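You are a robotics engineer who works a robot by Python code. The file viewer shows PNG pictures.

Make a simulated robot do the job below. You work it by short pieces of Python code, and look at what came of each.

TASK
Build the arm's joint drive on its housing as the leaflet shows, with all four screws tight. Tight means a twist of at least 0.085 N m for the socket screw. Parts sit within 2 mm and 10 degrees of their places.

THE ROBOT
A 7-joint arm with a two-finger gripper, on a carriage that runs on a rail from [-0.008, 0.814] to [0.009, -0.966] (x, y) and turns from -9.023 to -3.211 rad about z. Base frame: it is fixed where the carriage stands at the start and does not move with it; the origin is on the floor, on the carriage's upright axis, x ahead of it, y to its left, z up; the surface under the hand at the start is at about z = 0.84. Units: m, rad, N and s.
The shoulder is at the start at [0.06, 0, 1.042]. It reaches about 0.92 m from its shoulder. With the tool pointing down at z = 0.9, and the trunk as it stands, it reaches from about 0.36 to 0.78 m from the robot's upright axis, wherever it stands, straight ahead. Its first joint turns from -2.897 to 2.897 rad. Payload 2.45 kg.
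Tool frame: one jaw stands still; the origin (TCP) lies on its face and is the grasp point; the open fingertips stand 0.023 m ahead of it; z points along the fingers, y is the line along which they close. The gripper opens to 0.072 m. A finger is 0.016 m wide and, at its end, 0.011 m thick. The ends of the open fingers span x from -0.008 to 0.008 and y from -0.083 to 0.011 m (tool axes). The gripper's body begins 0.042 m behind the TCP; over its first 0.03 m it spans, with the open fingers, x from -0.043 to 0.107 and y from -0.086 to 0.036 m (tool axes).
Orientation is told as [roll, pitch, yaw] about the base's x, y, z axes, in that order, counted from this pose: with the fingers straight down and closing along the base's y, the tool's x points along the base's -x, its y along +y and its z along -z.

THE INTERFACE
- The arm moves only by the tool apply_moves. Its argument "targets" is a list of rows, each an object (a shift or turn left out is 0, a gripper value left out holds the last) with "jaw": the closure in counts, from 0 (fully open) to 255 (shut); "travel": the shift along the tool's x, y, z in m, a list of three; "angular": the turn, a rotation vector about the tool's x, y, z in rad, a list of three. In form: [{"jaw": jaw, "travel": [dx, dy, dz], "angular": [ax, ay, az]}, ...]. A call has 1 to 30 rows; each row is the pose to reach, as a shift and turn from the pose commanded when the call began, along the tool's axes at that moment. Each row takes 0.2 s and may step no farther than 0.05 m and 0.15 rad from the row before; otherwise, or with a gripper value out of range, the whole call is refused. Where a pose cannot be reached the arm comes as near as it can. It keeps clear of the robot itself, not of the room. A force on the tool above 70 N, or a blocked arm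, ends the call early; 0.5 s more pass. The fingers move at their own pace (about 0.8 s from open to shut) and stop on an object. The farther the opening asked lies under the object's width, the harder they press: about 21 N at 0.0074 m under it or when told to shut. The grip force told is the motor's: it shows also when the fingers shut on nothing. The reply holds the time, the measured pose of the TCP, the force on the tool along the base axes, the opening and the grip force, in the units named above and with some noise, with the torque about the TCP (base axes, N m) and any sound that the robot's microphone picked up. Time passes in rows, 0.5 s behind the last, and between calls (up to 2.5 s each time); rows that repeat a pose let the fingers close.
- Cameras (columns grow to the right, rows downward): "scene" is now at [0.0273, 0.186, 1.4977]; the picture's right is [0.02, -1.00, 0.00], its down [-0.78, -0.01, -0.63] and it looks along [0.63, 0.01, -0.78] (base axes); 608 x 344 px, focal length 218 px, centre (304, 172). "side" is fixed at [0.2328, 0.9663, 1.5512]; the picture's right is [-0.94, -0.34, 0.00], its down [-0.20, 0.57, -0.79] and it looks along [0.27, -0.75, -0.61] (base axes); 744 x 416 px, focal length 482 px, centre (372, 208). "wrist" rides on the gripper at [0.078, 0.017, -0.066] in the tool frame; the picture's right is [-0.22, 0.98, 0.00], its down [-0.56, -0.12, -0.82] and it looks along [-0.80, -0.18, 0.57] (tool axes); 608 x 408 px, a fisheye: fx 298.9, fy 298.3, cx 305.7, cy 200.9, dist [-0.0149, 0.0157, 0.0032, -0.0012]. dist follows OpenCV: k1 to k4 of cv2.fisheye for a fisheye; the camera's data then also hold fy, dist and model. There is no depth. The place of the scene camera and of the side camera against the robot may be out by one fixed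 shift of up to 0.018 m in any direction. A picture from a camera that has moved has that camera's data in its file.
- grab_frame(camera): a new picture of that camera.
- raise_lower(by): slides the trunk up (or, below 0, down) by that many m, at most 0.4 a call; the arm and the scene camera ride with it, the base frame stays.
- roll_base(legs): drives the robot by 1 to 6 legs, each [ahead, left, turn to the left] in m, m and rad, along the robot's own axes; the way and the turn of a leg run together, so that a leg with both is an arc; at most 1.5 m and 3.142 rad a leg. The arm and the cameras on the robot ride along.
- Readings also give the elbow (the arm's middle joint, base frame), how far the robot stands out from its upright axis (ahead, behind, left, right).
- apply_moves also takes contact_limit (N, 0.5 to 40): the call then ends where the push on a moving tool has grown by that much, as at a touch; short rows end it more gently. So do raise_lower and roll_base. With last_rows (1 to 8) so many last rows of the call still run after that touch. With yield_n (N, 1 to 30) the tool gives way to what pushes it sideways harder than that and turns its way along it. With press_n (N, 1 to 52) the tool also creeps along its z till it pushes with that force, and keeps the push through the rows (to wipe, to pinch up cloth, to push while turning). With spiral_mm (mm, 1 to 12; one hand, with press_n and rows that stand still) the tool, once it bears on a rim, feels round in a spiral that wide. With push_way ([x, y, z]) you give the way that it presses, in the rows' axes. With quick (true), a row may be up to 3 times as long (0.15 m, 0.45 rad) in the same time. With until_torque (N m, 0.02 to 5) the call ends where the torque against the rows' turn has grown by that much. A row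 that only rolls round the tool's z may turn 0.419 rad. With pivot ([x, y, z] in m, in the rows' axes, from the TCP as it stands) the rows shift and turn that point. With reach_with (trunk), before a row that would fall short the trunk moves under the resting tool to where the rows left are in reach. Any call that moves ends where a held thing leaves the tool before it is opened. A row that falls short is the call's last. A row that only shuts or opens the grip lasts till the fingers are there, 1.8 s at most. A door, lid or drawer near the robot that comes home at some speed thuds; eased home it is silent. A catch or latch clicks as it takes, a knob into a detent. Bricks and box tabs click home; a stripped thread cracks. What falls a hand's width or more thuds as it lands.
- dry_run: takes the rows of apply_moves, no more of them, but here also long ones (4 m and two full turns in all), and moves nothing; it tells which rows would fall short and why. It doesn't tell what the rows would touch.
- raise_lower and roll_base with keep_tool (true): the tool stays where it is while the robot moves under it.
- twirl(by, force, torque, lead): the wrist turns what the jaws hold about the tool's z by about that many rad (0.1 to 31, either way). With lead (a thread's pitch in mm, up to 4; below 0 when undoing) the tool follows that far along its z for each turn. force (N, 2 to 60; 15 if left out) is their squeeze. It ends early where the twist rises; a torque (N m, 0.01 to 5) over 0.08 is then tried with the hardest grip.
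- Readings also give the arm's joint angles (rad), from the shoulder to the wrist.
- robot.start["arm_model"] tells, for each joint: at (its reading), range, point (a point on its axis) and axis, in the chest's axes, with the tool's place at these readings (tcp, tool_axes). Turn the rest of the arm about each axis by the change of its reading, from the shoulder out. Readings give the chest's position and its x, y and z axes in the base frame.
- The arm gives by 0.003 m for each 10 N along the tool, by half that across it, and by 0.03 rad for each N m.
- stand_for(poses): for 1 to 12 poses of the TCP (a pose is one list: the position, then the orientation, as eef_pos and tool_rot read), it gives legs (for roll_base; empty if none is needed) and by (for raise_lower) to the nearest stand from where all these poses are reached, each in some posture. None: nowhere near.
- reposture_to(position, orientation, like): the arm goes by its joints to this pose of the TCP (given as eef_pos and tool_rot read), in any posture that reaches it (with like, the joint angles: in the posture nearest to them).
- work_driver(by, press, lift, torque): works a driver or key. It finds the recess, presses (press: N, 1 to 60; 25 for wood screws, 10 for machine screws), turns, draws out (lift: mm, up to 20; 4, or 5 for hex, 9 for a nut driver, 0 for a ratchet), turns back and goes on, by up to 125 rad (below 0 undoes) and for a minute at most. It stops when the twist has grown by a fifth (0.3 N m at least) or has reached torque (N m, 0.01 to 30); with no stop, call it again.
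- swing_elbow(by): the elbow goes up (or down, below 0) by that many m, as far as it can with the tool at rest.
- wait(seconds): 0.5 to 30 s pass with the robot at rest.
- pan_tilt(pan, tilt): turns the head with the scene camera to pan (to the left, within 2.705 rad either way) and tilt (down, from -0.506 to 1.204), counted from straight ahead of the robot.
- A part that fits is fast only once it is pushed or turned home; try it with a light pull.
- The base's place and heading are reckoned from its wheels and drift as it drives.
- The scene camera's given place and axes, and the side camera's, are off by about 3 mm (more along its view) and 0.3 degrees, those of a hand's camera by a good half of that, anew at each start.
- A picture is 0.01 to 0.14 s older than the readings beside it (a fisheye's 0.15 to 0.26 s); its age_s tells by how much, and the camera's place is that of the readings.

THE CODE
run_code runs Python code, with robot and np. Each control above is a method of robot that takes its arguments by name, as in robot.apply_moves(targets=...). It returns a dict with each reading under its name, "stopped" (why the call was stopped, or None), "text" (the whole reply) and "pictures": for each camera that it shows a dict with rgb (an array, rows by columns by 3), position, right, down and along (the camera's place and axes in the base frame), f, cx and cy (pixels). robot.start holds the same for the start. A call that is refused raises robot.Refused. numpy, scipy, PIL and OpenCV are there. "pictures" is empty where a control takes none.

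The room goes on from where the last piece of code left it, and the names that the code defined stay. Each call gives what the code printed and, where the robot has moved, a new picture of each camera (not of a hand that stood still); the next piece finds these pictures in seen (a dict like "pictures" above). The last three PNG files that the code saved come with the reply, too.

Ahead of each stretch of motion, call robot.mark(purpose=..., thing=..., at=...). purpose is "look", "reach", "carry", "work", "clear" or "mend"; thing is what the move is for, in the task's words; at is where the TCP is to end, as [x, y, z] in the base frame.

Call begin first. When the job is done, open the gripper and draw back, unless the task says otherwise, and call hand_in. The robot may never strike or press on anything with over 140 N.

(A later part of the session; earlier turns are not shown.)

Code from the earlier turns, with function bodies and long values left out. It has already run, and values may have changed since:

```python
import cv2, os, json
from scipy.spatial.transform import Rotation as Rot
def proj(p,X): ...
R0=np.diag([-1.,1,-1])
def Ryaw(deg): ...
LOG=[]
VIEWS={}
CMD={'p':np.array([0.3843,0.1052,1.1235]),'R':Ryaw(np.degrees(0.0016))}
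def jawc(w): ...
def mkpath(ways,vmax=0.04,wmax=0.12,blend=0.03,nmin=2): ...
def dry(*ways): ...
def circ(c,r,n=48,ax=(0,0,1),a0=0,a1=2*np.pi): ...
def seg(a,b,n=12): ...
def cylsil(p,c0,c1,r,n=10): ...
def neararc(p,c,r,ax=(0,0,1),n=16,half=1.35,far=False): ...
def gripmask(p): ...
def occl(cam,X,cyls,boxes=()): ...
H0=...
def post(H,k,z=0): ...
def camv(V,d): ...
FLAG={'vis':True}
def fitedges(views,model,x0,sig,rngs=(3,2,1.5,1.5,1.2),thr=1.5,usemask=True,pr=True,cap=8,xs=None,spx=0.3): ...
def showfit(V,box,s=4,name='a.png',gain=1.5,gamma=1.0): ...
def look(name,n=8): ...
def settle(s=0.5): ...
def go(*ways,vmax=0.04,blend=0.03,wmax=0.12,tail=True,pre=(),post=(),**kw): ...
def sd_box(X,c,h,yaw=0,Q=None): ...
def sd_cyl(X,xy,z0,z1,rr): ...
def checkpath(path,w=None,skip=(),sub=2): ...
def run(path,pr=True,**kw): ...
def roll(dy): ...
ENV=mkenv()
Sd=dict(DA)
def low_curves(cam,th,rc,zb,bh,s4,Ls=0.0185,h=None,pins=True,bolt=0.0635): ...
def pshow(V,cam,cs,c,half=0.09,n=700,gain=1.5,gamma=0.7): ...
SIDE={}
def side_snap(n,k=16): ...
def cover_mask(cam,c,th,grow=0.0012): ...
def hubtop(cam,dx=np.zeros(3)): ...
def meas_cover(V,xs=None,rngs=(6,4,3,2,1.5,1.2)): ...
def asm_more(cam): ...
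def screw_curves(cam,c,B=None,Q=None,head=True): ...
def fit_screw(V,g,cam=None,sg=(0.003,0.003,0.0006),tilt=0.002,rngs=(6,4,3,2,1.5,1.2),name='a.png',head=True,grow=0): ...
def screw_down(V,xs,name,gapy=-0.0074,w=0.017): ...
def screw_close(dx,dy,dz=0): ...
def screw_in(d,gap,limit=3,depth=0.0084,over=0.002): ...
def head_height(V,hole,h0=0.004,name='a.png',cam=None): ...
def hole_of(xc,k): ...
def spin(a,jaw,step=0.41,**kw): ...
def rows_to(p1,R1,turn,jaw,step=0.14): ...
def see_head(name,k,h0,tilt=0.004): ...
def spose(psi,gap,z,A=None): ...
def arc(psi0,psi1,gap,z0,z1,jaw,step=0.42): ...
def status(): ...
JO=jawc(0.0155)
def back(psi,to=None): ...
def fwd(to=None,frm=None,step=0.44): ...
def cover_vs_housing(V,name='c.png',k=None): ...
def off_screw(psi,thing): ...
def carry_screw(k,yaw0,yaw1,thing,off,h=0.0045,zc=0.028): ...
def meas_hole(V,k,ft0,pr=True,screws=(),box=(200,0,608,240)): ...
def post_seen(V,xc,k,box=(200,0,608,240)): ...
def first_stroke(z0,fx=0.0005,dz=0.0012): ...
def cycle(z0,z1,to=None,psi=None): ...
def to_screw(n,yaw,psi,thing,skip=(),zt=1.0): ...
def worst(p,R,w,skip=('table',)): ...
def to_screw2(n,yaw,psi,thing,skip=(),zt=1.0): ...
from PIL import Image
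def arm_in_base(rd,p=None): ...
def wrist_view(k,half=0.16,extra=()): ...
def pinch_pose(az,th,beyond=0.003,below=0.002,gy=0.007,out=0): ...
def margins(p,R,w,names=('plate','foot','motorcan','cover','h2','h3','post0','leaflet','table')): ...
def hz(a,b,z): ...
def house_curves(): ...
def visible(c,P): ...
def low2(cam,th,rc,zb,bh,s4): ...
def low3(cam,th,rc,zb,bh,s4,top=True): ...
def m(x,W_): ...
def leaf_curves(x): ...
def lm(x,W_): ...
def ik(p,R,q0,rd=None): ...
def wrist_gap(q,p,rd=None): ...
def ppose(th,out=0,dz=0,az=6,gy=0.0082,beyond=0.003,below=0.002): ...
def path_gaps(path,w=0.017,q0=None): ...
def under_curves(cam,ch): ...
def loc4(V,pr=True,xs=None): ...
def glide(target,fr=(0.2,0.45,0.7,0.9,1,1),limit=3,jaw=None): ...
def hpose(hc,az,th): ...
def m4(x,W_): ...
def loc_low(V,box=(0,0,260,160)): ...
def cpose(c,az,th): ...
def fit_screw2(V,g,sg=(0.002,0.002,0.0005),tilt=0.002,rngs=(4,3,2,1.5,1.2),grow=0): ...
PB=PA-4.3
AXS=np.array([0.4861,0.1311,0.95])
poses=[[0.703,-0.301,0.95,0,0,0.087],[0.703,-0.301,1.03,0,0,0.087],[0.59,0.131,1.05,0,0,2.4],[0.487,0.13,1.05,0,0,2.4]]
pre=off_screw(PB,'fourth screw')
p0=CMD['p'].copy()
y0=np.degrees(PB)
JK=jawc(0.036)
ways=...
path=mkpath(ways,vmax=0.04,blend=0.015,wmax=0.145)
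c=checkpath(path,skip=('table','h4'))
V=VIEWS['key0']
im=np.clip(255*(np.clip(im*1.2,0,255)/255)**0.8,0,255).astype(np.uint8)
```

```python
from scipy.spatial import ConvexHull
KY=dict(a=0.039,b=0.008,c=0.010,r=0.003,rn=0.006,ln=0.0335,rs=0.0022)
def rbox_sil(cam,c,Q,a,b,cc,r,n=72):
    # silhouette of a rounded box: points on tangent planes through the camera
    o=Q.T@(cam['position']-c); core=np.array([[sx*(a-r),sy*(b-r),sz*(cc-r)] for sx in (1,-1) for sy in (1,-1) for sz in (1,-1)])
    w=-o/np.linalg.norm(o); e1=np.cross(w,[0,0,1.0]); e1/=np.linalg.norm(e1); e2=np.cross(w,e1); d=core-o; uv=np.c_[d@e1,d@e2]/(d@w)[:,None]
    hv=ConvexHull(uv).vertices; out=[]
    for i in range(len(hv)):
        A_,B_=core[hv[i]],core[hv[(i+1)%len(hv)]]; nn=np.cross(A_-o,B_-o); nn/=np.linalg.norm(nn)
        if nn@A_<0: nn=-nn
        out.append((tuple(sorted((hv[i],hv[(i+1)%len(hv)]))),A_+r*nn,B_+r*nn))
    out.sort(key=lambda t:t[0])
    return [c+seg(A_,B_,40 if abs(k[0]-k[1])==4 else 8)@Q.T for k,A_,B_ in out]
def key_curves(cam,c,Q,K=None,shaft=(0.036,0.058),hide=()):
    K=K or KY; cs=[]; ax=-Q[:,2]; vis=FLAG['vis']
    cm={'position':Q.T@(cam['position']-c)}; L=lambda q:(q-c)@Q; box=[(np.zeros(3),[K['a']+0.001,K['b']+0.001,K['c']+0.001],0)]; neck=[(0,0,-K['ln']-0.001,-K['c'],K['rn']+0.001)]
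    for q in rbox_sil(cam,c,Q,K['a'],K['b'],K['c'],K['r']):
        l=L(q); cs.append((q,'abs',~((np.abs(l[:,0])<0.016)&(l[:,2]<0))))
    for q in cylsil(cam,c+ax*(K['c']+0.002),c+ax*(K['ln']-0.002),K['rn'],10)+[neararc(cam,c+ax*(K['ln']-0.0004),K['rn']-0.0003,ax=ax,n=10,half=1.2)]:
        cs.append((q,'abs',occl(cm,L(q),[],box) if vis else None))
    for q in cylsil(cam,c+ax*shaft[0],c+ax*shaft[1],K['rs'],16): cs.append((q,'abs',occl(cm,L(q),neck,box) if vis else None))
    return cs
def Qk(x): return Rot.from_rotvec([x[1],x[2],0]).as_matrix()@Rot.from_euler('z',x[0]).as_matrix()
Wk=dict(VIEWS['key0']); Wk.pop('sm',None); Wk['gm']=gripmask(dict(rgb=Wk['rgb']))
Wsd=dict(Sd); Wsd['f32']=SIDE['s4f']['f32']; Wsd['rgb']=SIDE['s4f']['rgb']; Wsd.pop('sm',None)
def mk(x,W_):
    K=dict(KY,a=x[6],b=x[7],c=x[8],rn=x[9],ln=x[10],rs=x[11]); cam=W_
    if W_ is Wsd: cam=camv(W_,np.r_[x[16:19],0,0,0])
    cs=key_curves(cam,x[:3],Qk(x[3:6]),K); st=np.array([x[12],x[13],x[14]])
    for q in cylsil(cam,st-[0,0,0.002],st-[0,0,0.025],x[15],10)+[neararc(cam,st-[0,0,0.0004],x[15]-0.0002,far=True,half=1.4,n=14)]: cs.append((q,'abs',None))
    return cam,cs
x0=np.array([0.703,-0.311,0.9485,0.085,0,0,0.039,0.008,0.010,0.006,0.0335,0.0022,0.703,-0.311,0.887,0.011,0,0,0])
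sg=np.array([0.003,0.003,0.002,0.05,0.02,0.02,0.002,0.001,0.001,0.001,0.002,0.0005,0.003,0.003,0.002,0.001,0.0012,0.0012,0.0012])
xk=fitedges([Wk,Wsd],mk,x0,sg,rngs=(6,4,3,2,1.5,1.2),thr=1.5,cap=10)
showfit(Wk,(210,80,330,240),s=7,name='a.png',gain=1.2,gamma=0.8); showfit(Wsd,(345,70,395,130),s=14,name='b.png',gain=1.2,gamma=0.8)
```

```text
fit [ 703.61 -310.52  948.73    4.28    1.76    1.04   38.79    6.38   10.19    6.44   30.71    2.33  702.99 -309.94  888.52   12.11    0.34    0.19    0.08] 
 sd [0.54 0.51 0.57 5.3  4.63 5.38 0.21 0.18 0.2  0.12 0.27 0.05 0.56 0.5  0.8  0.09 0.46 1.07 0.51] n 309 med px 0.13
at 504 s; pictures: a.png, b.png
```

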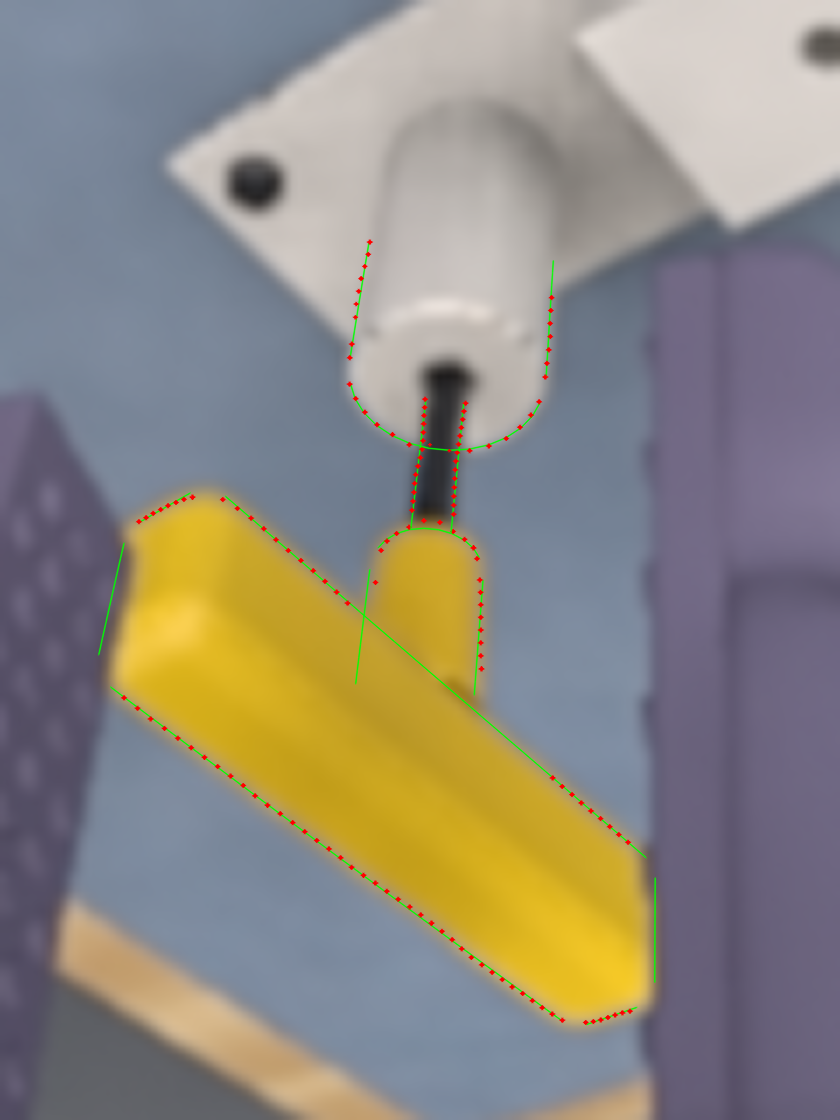

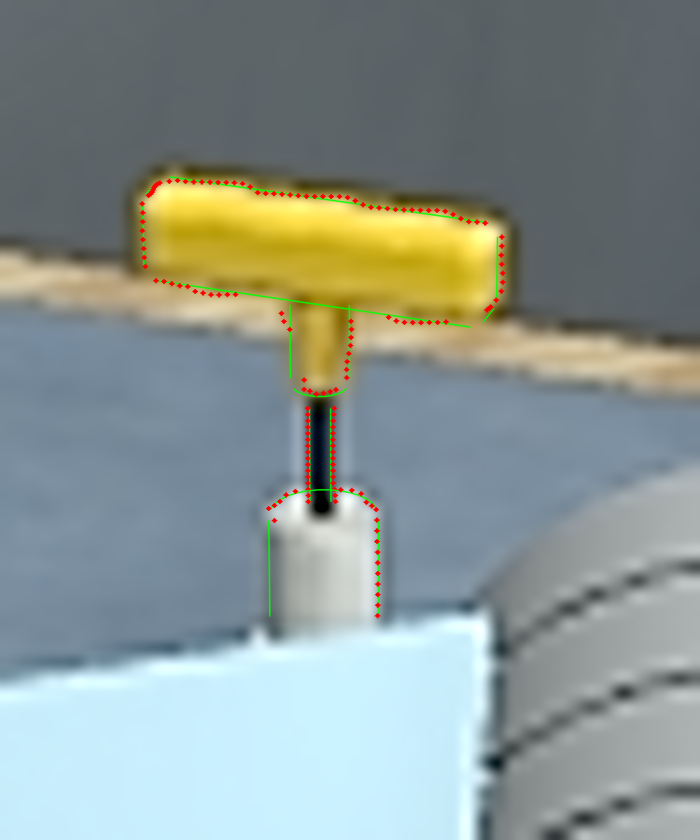

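```python
KY.update(a=xk[6],b=xk[7],c=xk[8],rn=xk[9],ln=xk[10],rs=xk[11]); KC=xk[:3].copy(); KST=xk[12:15].copy(); RST=xk[15]
ENV['key']=lambda X: np.minimum(sd_box(X,KC,np.array([0.039,0.0065,0.0102]),0.004),sd_cyl(X,KC[:2],0.84,0.94,0.0065))
ENV['stand']=lambda X: sd_cyl(X,KST[:2],0.84,0.8885,0.0122)
Rk=Ryaw(0.3); pgk=KC-Rk@np.array([0.0004,-0.0110,0.006]); phk=pgk+[0,0,0.034]; JK2=jawc(0.023)
ways=[(phk+[-0.012,0.014,0.012],Ryaw(-2),JK2),(phk,Rk,JK2)]
path=mkpath(ways,vmax=0.03,blend=0.012); c=checkpath(path,skip=('table',)); assert c>4
r=go(*ways,vmax=0.03,blend=0.012); settle(0.8); status()
def fit_key(V,c0,ang0,sg=(0.002,0.002,0.001),sa=(0.02,0.01,0.01),rngs=(6,4,3,2,1.5,1.2),stand=True,shaft=(0.034,0.057),box=None,s=5,grow=0):
    W_=dict(V); W_.pop('sm',None); W_['gm']=gripmask(dict(rgb=V['rgb']))
    if grow<0: W_['gm']=cv2.erode(W_['gm'],np.ones((1-2*grow,1-2*grow),np.uint8))
    def m(x,W_):
        cs=key_curves(W_,x[:3],Qk(x[3:6]),shaft=shaft)
        if stand:
            st=x[:3]+(KST-KC)+np.r_[x[6:8],0]
            for q in cylsil(W_,st-[0,0,0.002],st-[0,0,0.02],RST,10)+[neararc(W_,st-[0,0,0.0004],RST-0.0002,far=True,half=1.4,n=14)]: cs.append((q,'abs',None))
        return cs
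    x=fitedges([W_],m,np.r_[c0,ang0,0,0],np.r_[sg,sa,0.0005,0.0005],rngs=rngs,thr=1.5,cap=10)
    showfit(W_,box or (200,0,400,200),s=s,name='a.png',gain=1.2,gamma=0.8); tp,tR=V['fp']; print('handle in tool',tR.T@(x[:3]-tp),'rel rot',Rot.from_matrix(Qk(x[3:6])@(tR@R0.T).T).as_rotvec()); return x
V=look('key1',16); xk1=fit_key(V,KC,xk[3:6],box=(200,0,400,240),s=4)
```

```text
path clearance (8.2, 'fix', 'key', 5, array([ 0.704, -0.3  ,  0.989]))
t 505.5 pos [0.7044, -0.2994, 0.9861] rot [-0.002, 0.007, 0.003] F [0.0, -0.5, -0.3] T [-0.04, 0.0, -0.03] w 0.0233 0.2 STOP: 
t 506.3 pos [0.7044, -0.2993, 0.9863] rot [-0.002, 0.007, 0.003] F [0.1, -0.3, 0.6] T [-0.03, 0.01, -0.01] w 0.0233 0.0 STOP: 
   | mean force: [0.16, 0.22, 0.27]
q [0.211, 0.97, -0.211, 0.953, -0.243, 1.466, -0.812] elbow [0.4055, -0.1864, 1.2384] eef-cmd [ 0.0004  0.0002 -0.0024]
key1 cmd [ 0.704  -0.2995  0.9887] fused [ 0.7035 -0.2994  0.9888] [-0.0024  0.0046 -0.0001]
fit [ 703.76 -310.1   949.69    9.37   18.68   -1.32    0.62    0.14] 
 sd [0.14 0.1  0.3  1.67 1.7  4.   0.14 0.1 ] n 94 med px 0.13
handle in tool [-0.0005 -0.0106  0.0392] rel rot [ 0.0211 -0.006   0.0094]
at 506 s; pictures: scene, wrist, side, a.png
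```

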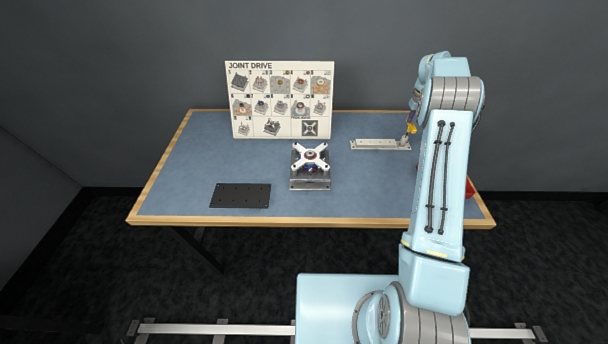

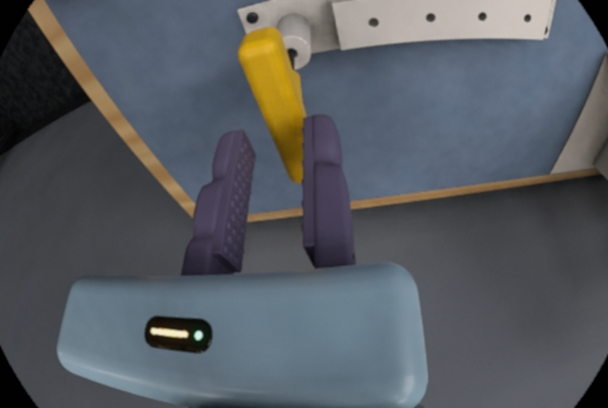

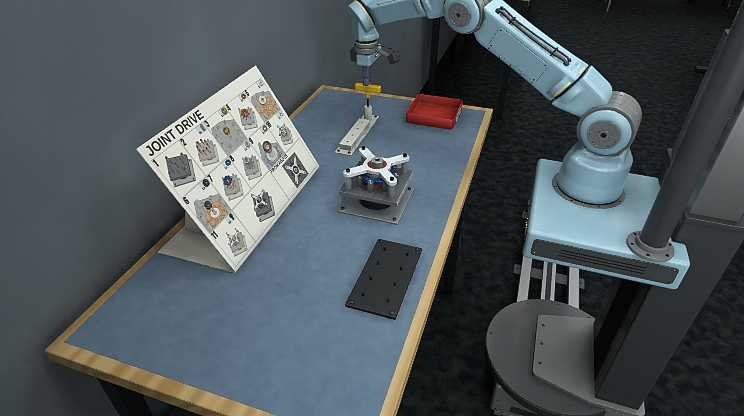

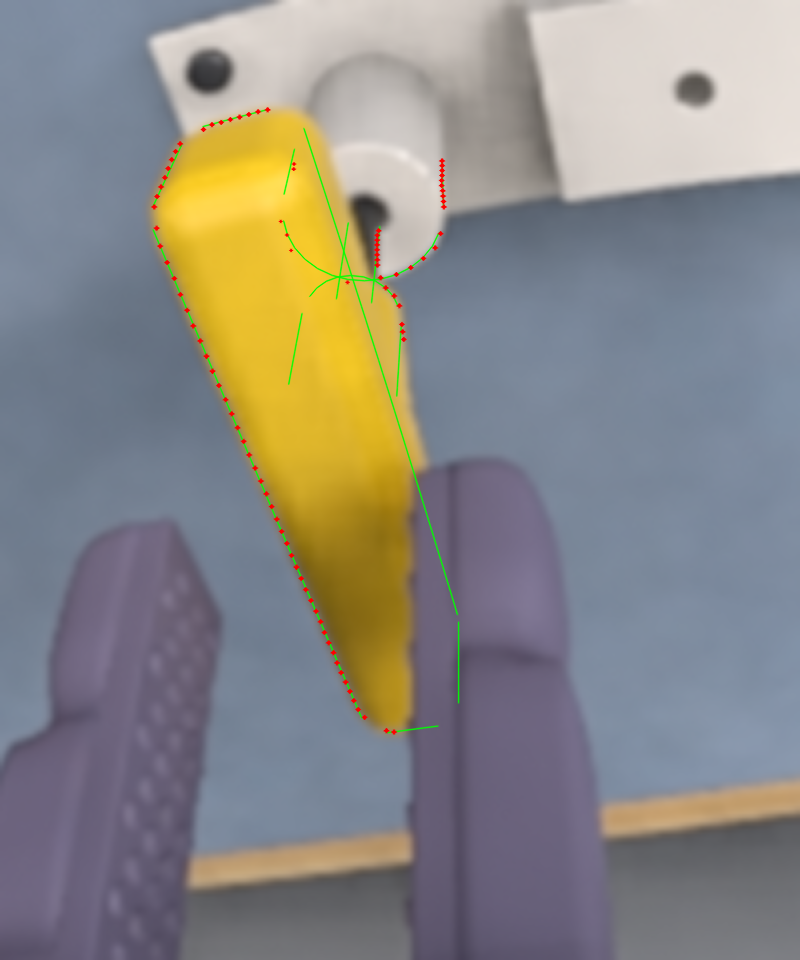

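```python
W1_=dict(VIEWS['key1']); W1_.pop('sm',None); W1_['gm']=gripmask(dict(rgb=W1_['rgb']))
def mk(x,W_):
    K=dict(KY,a=x[6],b=x[7],c=x[8],rn=x[9],ln=x[10],rs=x[11],r=x[22]); cam=W_
    if W_ is Wsd: cam=camv(W_,np.r_[x[16:19],0,0,0])
    if W_ is Wk: cam=camv(W_,np.r_[x[19:22],0,0,0])
    c=x[:3]; Q=Qk(x[3:6]); cs=key_curves(cam,c,Q,K); st=np.array([x[12],x[13],x[14]])
    for q in cylsil(cam,st-[0,0,0.002],st-[0,0,0.025],x[15],10)+[neararc(cam,st-[0,0,0.0004],x[15]-0.0002,far=True,half=1.4,n=14)]:
        cs.append((q,'abs',occl(cam,q,[(c[0],c[1],c[2]-0.034,c[2],0.008),(c[0],c[1],0.888,0.92,0.0035)],[(c,[0.041,0.0095,0.0115],0)]) if FLAG['vis'] else None))
    return cam,cs
x0=np.r_[0.7036,-0.3098,0.949,0.004,0,0,0.0388,0.0075,0.0098,0.0066,0.031,0.0023,0.703,-0.310,0.8885,0.012,0,0,0,0,0,0,0.004]
sg=np.r_[0.002,0.002,0.002,0.03,0.02,0.02,0.002,0.001,0.001,0.001,0.002,0.0005,0.003,0.003,0.002,0.001,[0.0012]*3,[0.0007]*3,0.001]
xk=fitedges([Wk,W1_,Wsd],mk,x0,sg,rngs=(5,4,3,2,1.5,1.2),thr=1.5,cap=10)
showfit(Wk,(210,80,330,240),s=6,name='b.png',gain=1.2,gamma=0.8); showfit(W1_,(200,0,400,240),s=4,name='a.png',gain=1.2,gamma=0.8)
tp,tR=VIEWS['key1']['fp']; print('handle in tool',tR.T@(xk[:3]-tp))
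```

```text
fit [ 703.38 -309.1   951.02    9.77   -3.55   -5.35   39.63    7.86    9.92    6.39   30.77    2.35  703.53 -309.28  890.16   12.06    0.93    0.06    1.2
    1.27    0.04    0.63    5.46] 
 sd [0.32 0.16 0.56 1.69 2.41 2.83 0.17 0.1  0.12 0.1  0.22 0.05 0.31 0.14 0.65 0.08 0.4  1.07 0.59 0.26 0.31 0.42 0.33] n 395 med px 0.12
handle in tool [-0.0001 -0.0096  0.0378]
at 506 s; pictures: b.png, a.png
```

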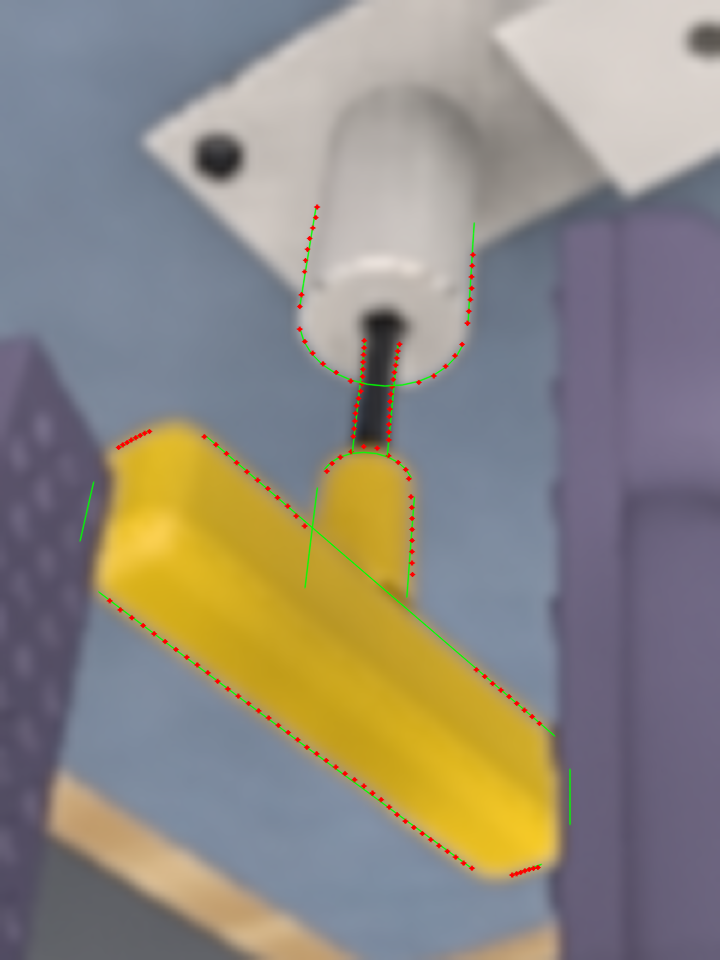

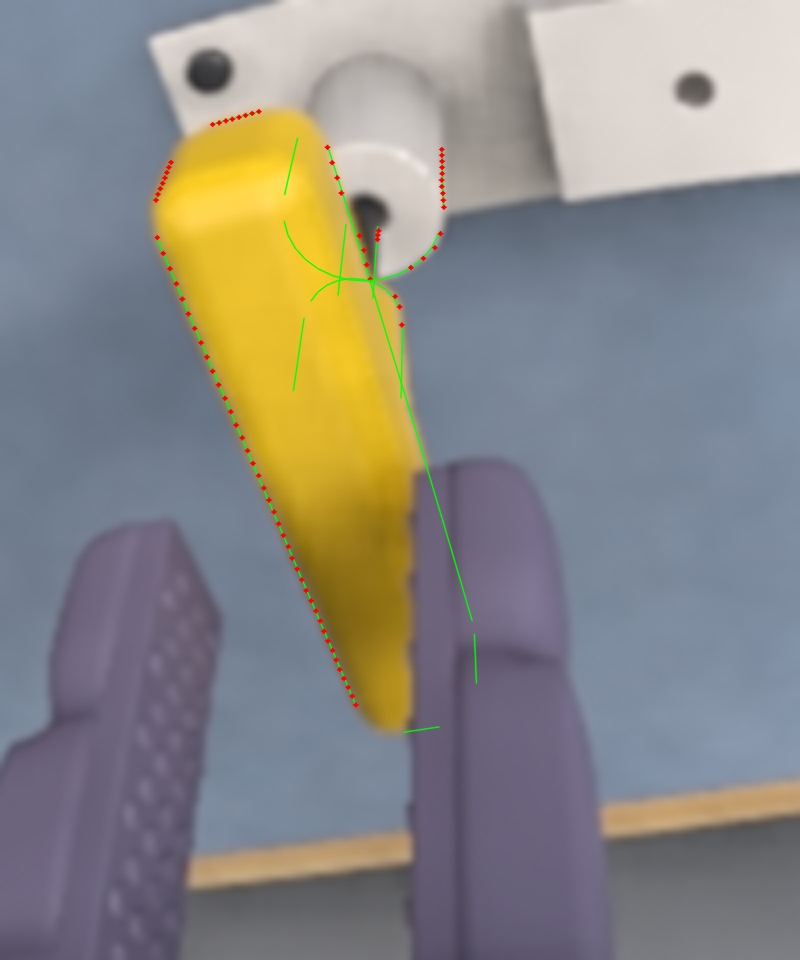

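```python
KY.update(a=0.0397,b=0.0079,c=0.0099,rn=0.0064,ln=0.0308,rs=0.00235,r=0.0054); KC=xk[:3].copy(); KST=xk[12:15].copy(); RST=xk[15]
foot=tR.T@(KC-tp); d=tR@(foot-np.array([0.0004,-0.0112,0.006])); print(d)
p0=CMD['p'].copy(); R=Rot.from_rotvec([0,-0.004,0.006]).as_matrix()@CMD['R']
r=run([(p0+d*[g,g,f],R,JK2) for g,f in ((0.7,0.06),(1,0.16),(1,0.35),(1,0.58),(1,0.8),(1,0.95),(1,1))],contact_limit=3); settle(0.6); status()
V=look('key2',16); xk2=fit_key(V,KC,xk[3:6],box=(200,0,400,280),s=4)
```

```text
[ 0.0003  0.0015 -0.0318]
t 508.3 pos [0.707, -0.2982, 0.9546] rot [-0.001, 0.001, 0.009] F [-0.3, 0.1, 1.1] T [0.01, 0.0, -0.02] w 0.0233 0.0 STOP: 
t 508.9 pos [0.707, -0.2983, 0.9548] rot [-0.001, 0.001, 0.009] F [0.3, -0.1, 0.0] T [0.02, -0.03, -0.01] w 0.0233 0.1 STOP: 
   | mean force: [0.03, 0.01, 0.03]
q [0.211, 1.002, -0.199, 0.986, -0.211, 1.381, -0.785] elbow [0.4134, -0.1877, 1.2253] eef-cmd [ 0.0027 -0.0003 -0.0021]
key2 cmd [ 0.7043 -0.298   0.9569] fused [ 0.7048 -0.2978  0.9569] [-0.0012 -0.0001  0.0053]
fit [ 702.23 -308.96  950.75    4.46    5.08    5.62    0.01    0.19] 
 sd [0.09 0.07 0.13 1.28 1.26 2.4  0.11 0.09] n 105 med px 0.14
handle in tool [ 0.0027 -0.0111  0.0062] rel rot [ 0.0062  0.0058 -0.0009]
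at 509 s; pictures: scene, wrist, side, a.png
```

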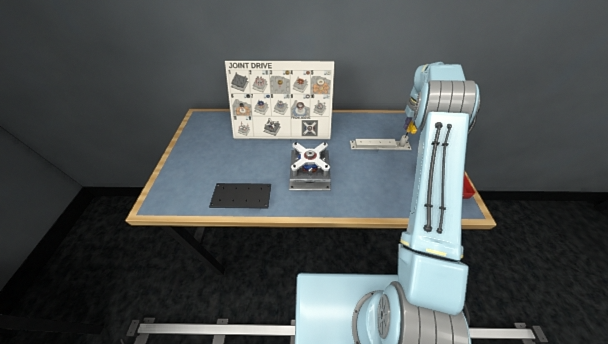

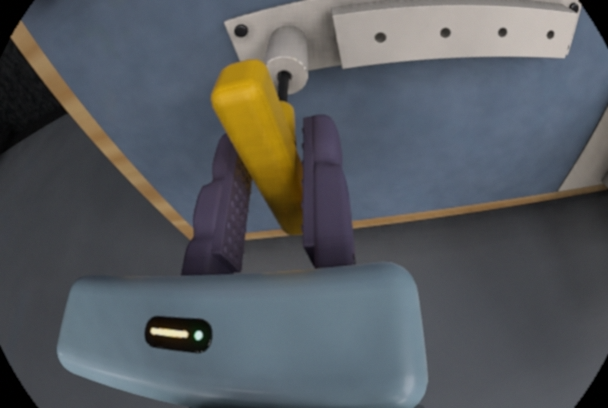

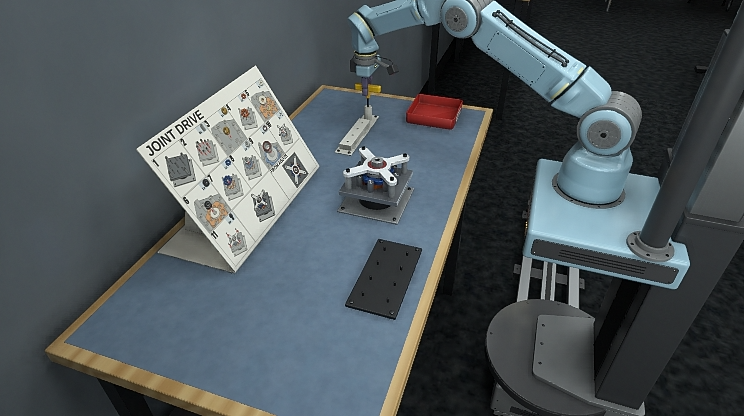

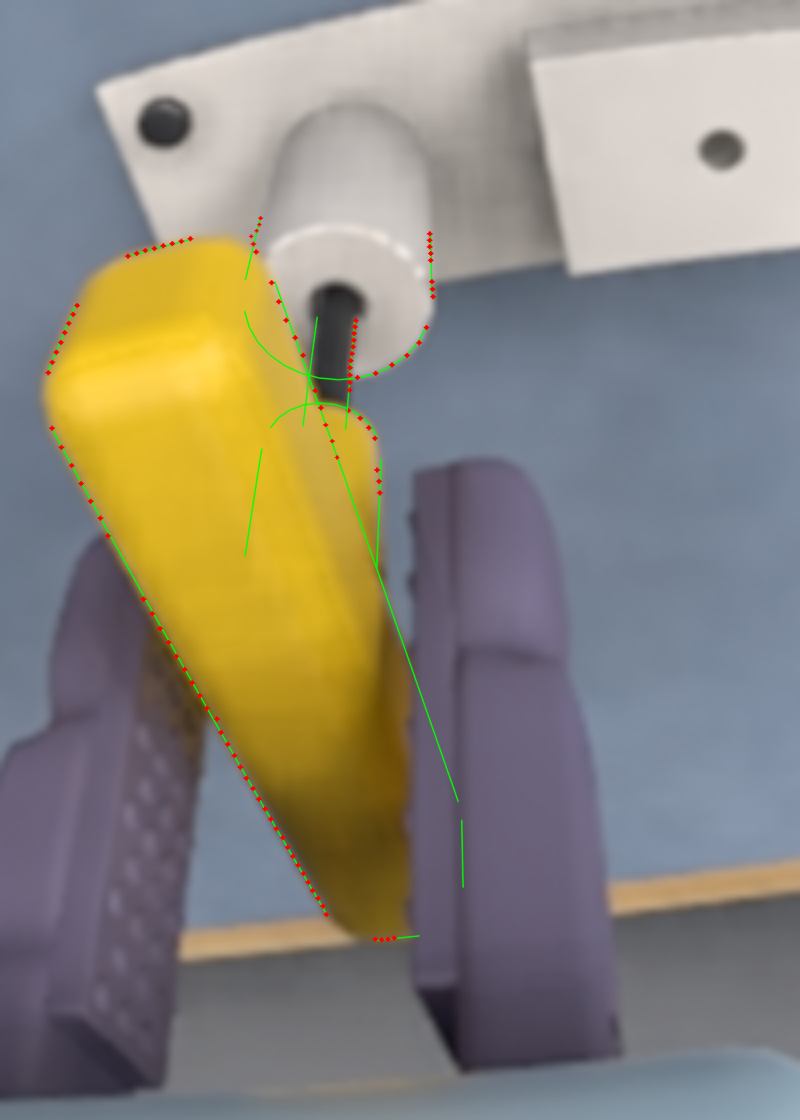

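```python
p=CMD['p']+CMD['R']@np.array([0.0018,-0.0025,0]); R=CMD['R']
r=run([(p,R,JK2),(p,R,jawc(0.019)),(p,R,255),(p,R,255),(p,R,255),(p,R,255)]); status()
V=look('key3',16); xk3=fit_key(V,xk2[:3],xk2[3:6],box=(200,0,400,280),s=4)
```

```text
t 510.5 pos [0.7046, -0.3011, 0.9544] rot [-0.001, 0.001, 0.009] F [-0.3, -0.3, -0.1] T [-0.04, 0.03, 0.0] w 0.0147 20.9 STOP: 
   | mean force: [-0.19, -0.11, 0.16]
q [0.215, 0.998, -0.199, 0.995, -0.209, 1.374, -0.787] elbow [0.4129, -0.1872, 1.231] eef-cmd [ 0.0021 -0.0006 -0.0025]
key3 cmd [ 0.7025 -0.3005  0.9569] fused [ 0.7028 -0.3004  0.957 ] [-0.0013  0.0002  0.0052]
fit [ 702.18 -308.19  951.01    8.54   -3.85    0.75   -0.19   -0.96] 
 sd [0.12 0.12 0.27 2.1  2.78 4.17 0.14 0.11] n 84 med px 0.14
handle in tool [ 0.0006 -0.0078  0.006 ] rel rot [-0.0025  0.0006  0.0033]
at 511 s; pictures: scene, wrist, side, a.png
```

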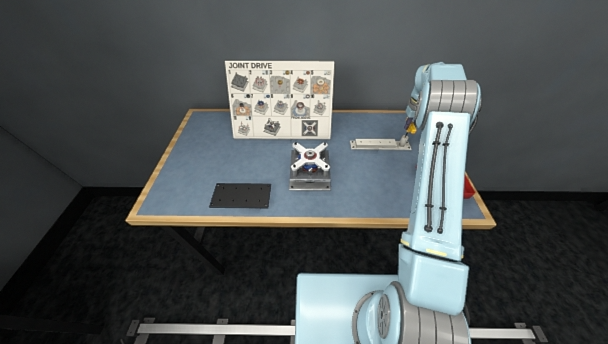

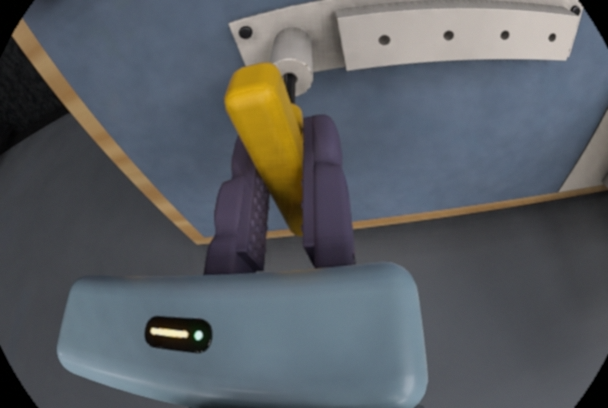

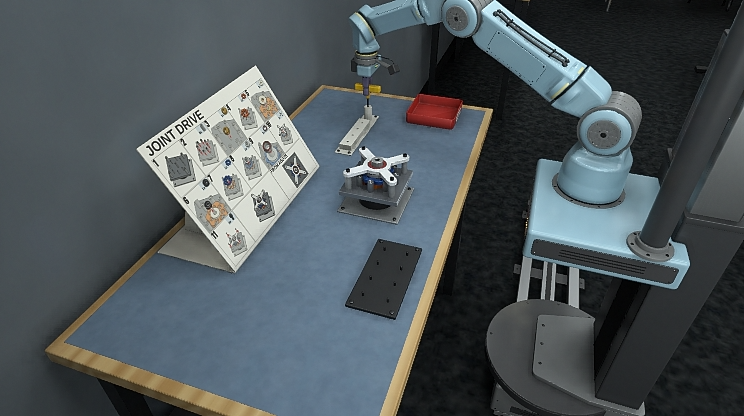

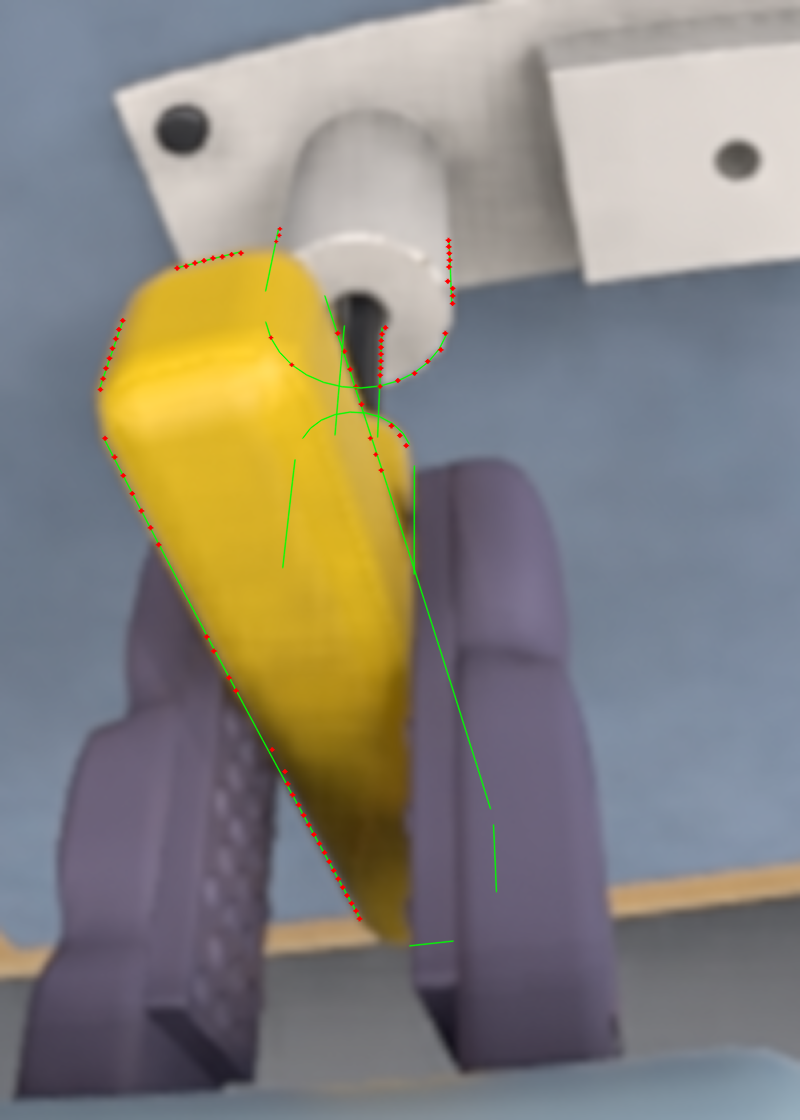

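```python
KP=(CMD['p'].copy(),CMD['R'].copy()); KSTAND=np.r_[xk2[:2]+xk2[6:8],0.890]; print(KSTAND)
ENV.pop('key',None)
robot.mark(purpose='carry',thing='hex key',at=[0.585,0.03,1.065])
p0=CMD['p'].copy(); R=CMD['R']
r=run([(p0+[0,-0.0004*min(1,z/0.01),z],R,255) for z in (0.003,0.009,0.018,0.03,0.043,0.056,0.068,0.075)]); settle(0.8); status()
V=look('key4',24); side_snap('key4')
im=cv2.resize(V['f32'].astype(np.float32)[10:130,240:330],None,fx=9,fy=9,interpolation=cv2.INTER_CUBIC); im=np.clip(255*(np.clip(im*1.2,0,255)/255)**0.8,0,255).astype(np.uint8); Image.fromarray(im).save('a.png')
Image.fromarray(pshow(SIDE['key4'],Sd,[],[0.703,-0.311,0.965],half=0.09,n=800,gain=1.2,gamma=0.8)).save('b.png')
```

```text
[ 0.7022 -0.3088  0.89  ]
t 512.6 pos [0.7054, -0.3012, 1.0289] rot [-0.001, 0.001, 0.009] F [0.8, -0.8, -0.8] T [-0.01, 0.03, 0.01] w 0.0147 21.0 STOP: 
t 513.4 pos [0.7054, -0.301, 1.0289] rot [-0.001, 0.001, 0.009] F [0.6, 0.1, -0.5] T [0.01, -0.03, -0.01] w 0.0147 20.5 STOP: 
   | mean force: [0.11, 0.15, -0.26]
q [0.22, 0.946, -0.213, 0.871, -0.297, 1.595, -0.862] elbow [0.4003, -0.1877, 1.2458] eef-cmd [ 0.0029 -0.0001 -0.003 ]
key4 cmd [ 0.7025 -0.3009  1.0319] fused [ 0.7033 -0.3012  1.0316] [-0.0014 -0.0008  0.0055]
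at 513 s; pictures: scene, wrist, side, a.png, b.png
```

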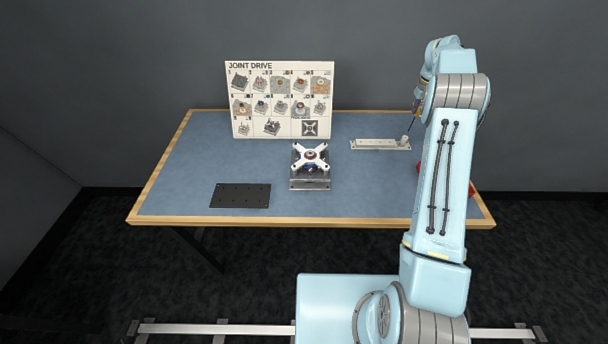

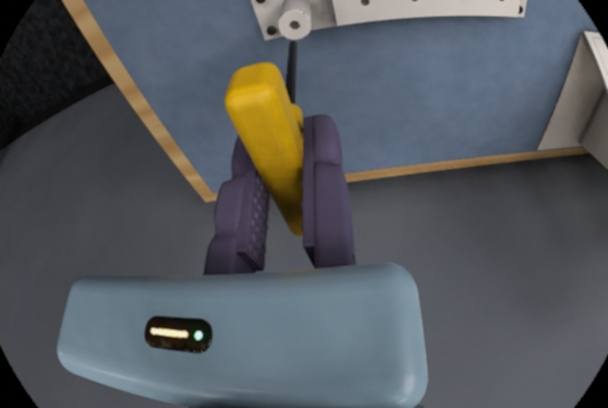

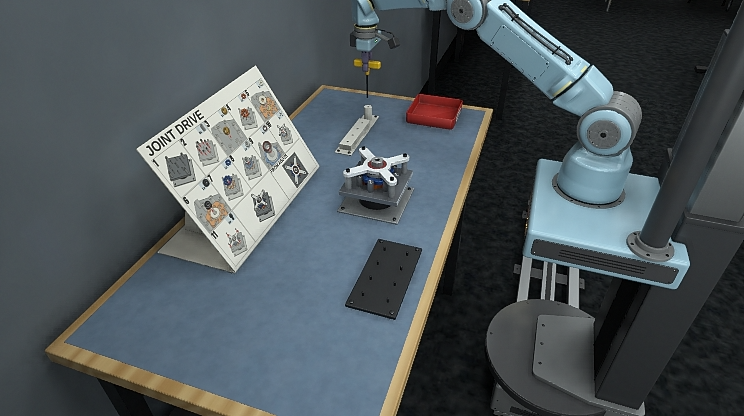

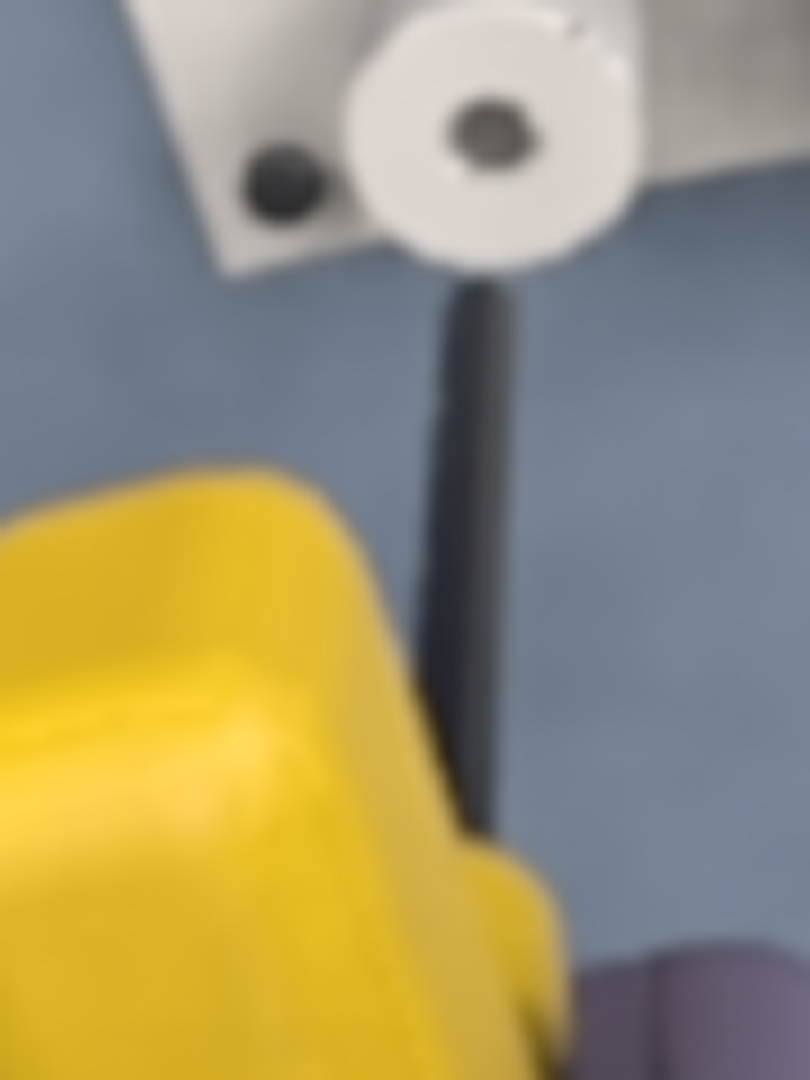

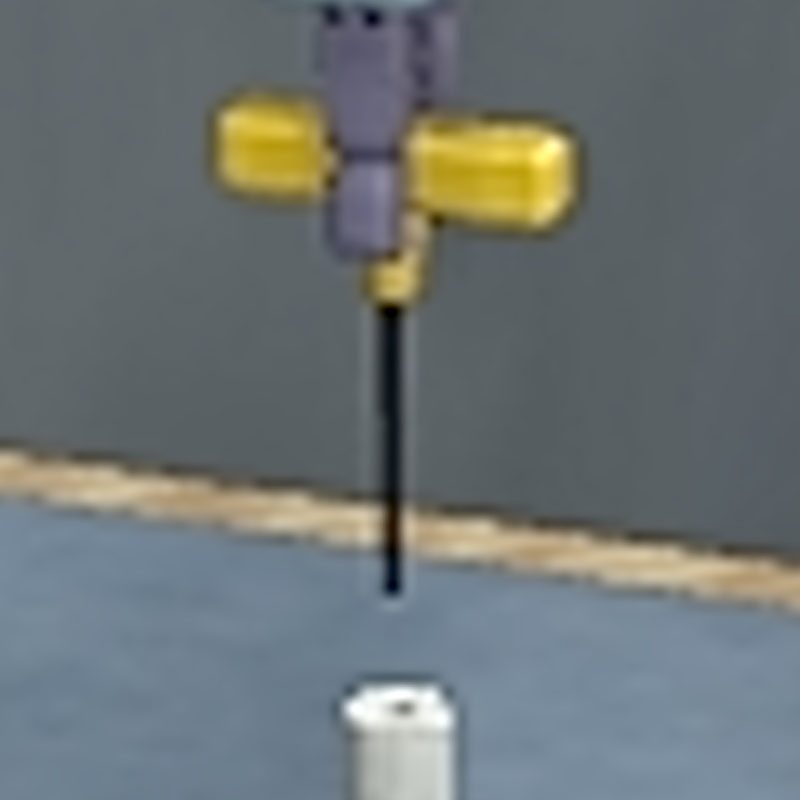

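```python
V=VIEWS['key4']; tp,tR=V['fp']
W1_=dict(V); W1_.pop('sm',None); W1_['gm']=gripmask(dict(rgb=V['rgb']))
Wsd=dict(Sd); Wsd['f32']=SIDE['key4']['f32']; Wsd['rgb']=SIDE['key4']['rgb']; Wsd.pop('sm',None)
def key_pose(x,tp,tR): return tp+tR@x[:3], tR@Rot.from_rotvec(x[3:6]).as_matrix()@R0.T
def mk(x,W_):
    cam=W_
    if W_ is Wsd: cam=camv(W_,np.r_[x[7:10],0,0,0])
    c,Q=key_pose(x,tp,tR); cs=key_curves(cam,c,Q,shaft=(0.034,x[6]-0.003)); ax=-Q[:,2]
    if W_ is Wsd:
        cs=[(q,md,(np.ones(len(q),bool) if v_ is None else v_)&((np.abs(((q-c)@Q)[:,0])>0.02)|(((q-c)@Q)[:,2]<-0.024))) for q,md,v_ in cs]
    cs.append((neararc(cam,c+ax*(x[6]-0.0003),0.0019,ax=ax,n=6,half=0.8),'abs',None))
    st=np.array([x[10],x[11],x[12]])
    cs+=[(q,'abs',None) for q in cylsil(cam,st-[0,0,0.002],st-[0,0,0.012],RST,6)+[neararc(cam,st-[0,0,0.0004],RST-0.0002,far=True,half=1.4,n=14)]]
    if W_ is not Wsd: cs.append((circ(st,x[13],16),'abs',None))
    return cam,cs
x0=np.r_[0.0006,-0.0078,0.006,0,0,0,0.106,0.0009,0,0.0012,0.703,-0.309,0.890,0.0035]
sg=np.r_[0.0004,0.0003,0.0004,0.004,0.006,0.005,0.003,[0.0012]*3,0.001,0.001,0.0008,0.0005]
xt=fitedges([W1_,Wsd],mk,x0,sg,rngs=(4,3,2,1.5,1.2),thr=1.5,cap=10)
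showfit(W1_,(215,0,335,240),s=5,name='a.png',gain=1.2,gamma=0.8); showfit(Wsd,(345,52,390,122),s=14,name='b.png',gain=1.2,gamma=0.8)
c,Q=key_pose(xt,np.zeros(3),np.eye(3)); KT=c-Q[:,2]*xt[6]; print('tip in tool',KT,'axis',-Q[:,2])
```

```text
fit [   0.58   -7.78    6.14    1.79    0.81   -2.01  106.19   -1.08   -0.32    1.51  701.46 -309.01  890.75    3.22] 
 sd [0.09 0.08 0.18 1.16 1.78 1.16 0.45 0.39 1.03 0.47 0.16 0.09 0.37 0.07] n 230 med px 0.13
tip in tool [ 0.0007 -0.008   0.1123] axis [ 0.0008 -0.0018  1.    ]
at 513 s; pictures: a.png, b.png
```

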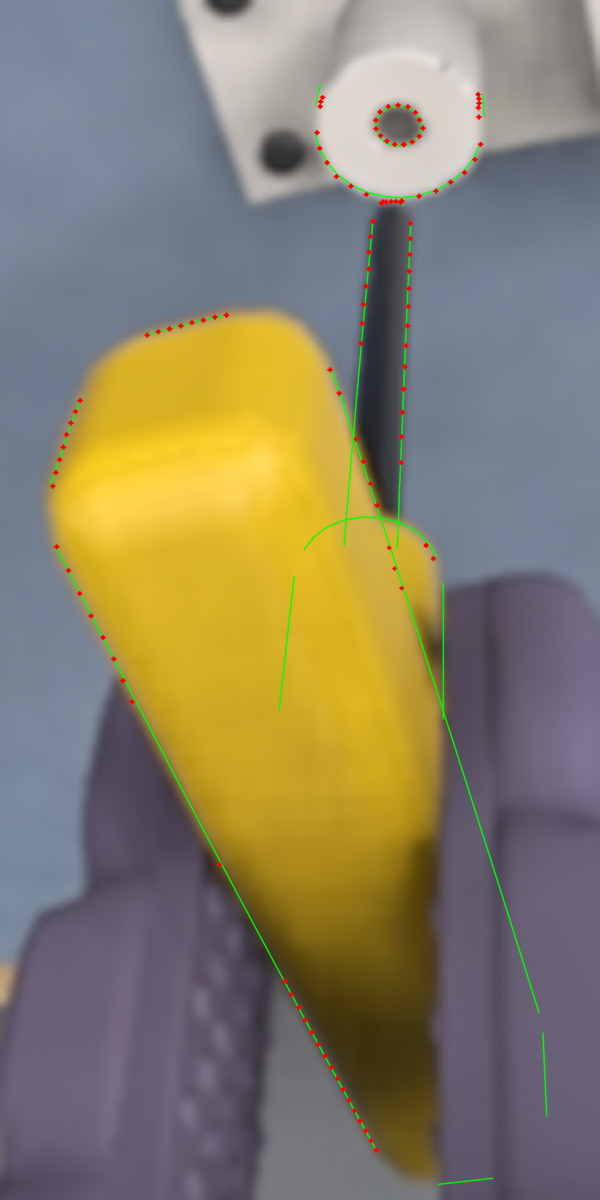

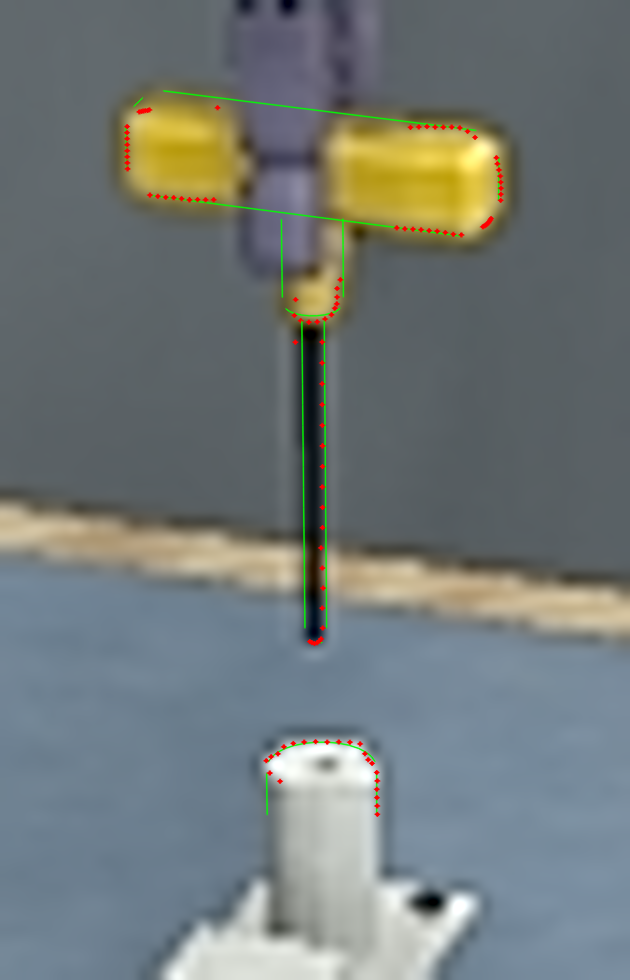

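```python
KT=np.array([0.0007,-0.008,0.1123]); KSTAND=np.array([0.7018,-0.3090,0.8905])
def kpose(tip,yaw): R=Ryaw(yaw); return np.array(tip,float)-R@KT,R
def tip_clear(path): return [round(1000*min(float(f((p+R@KT)[None])[0]) for n,f in ENV.items())) for p,R,j in path]
t1=np.r_[post(H0,1)[:2],0.9575]+[0.0003,0.001,0]
ways=[kpose([0.68,-0.25,0.95],12),kpose([0.60,-0.08,0.978],62),kpose([0.53,0.06,0.98],112),kpose(t1+[0.002,-0.004,0.016],140),kpose(t1,140)]
path=mkpath(ways,vmax=0.04,blend=0.02,wmax=0.145); print(len(path),tip_clear(path)); c=checkpath(path,w=0.015); dry(*ways)
robot.mark(purpose='carry',thing='hex key',at=list(ways[-1][0]))
r=go(*ways,blend=0.02,wmax=0.145); settle(1.0); status(); print(LOG[-2]['text'])
V=look('t1a',24)
im=cv2.resize(V['f32'].astype(np.float32)[0:110,200:400],None,fx=7,fy=7,interpolation=cv2.INTER_CUBIC); im=np.clip(255*(np.clip(im*1.2,0,255)/255)**0.8,0,255).astype(np.uint8); Image.fromarray(im).save('a.png')
```

```text
20 [38, 58, 87, 93, 100, 108, 118, 128, 102, 80, 59, 42, 35, 38, 24, 21, 27, 22, 16, 5]
path clearance (93.8, 'fix', 'h1', 19, array([0.481, 0.125, 1.07 ]))
every row is in reach
t 518.0 pos [0.4848, 0.1253, 1.0684] rot [0.003, -0.005, 2.435] F [0.4, 0.1, 0.0] T [0.0, -0.02, 0.01] w 0.0147 20.9 STOP: 
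t 519.0 pos [0.485, 0.1252, 1.0681] rot [0.003, -0.005, 2.435] F [0.3, 0.7, -0.4] T [0.0, 0.01, 0.03] w 0.0147 21.1 STOP: 
   | mean force: [0.19, -0.04, -0.58]
q [-0.166, 0.429, 0.436, 1.768, -0.527, 1.168, -2.07] elbow [0.2544, -0.0518, 1.3969] eef-cmd [ 0.0037 -0.0002 -0.0017]
time_s: 518.0
eef_pos: [0.4848, 0.1253, 1.0684]
tool_rot: [0.003, -0.005, 2.435]
ft_force: [0.4, 0.1, 0.0]
ft_torque: [0.0, -0.02, 0.01]
width: 0.0147
finger_force: 20.9
joint angles: [-0.166, 0.428, 0.436, 1.768, -0.527, 1.168, -2.07]
elbow: [0.2534, -0.0546, 1.3998]
joints allow a turn about the tool's z of: [6.283, -1.222]
trunk travel left (down, up): [-0.524, 0.066]
robot x, y, heading: [0.0007, -0.1075, 0.004]
stands out: [0.557, 0.228, 1.129, 1.072]
chest position: [0.0027, -0.1037, 1.0418]
chest axes: [[1.0, 0.0042, 0.0002], [-0.0042, 1.0, 0.0], [-0.0002, 0.0, 1.0]]
head pan, tilt: [0.016, 0.892]
t1a cmd [0.4813 0.1254 1.0698] fused [0.4828 0.1255 1.0703] [ 0.0036 -0.004   2.4345]
at 519 s; pictures: scene, wrist, side, a.png
```

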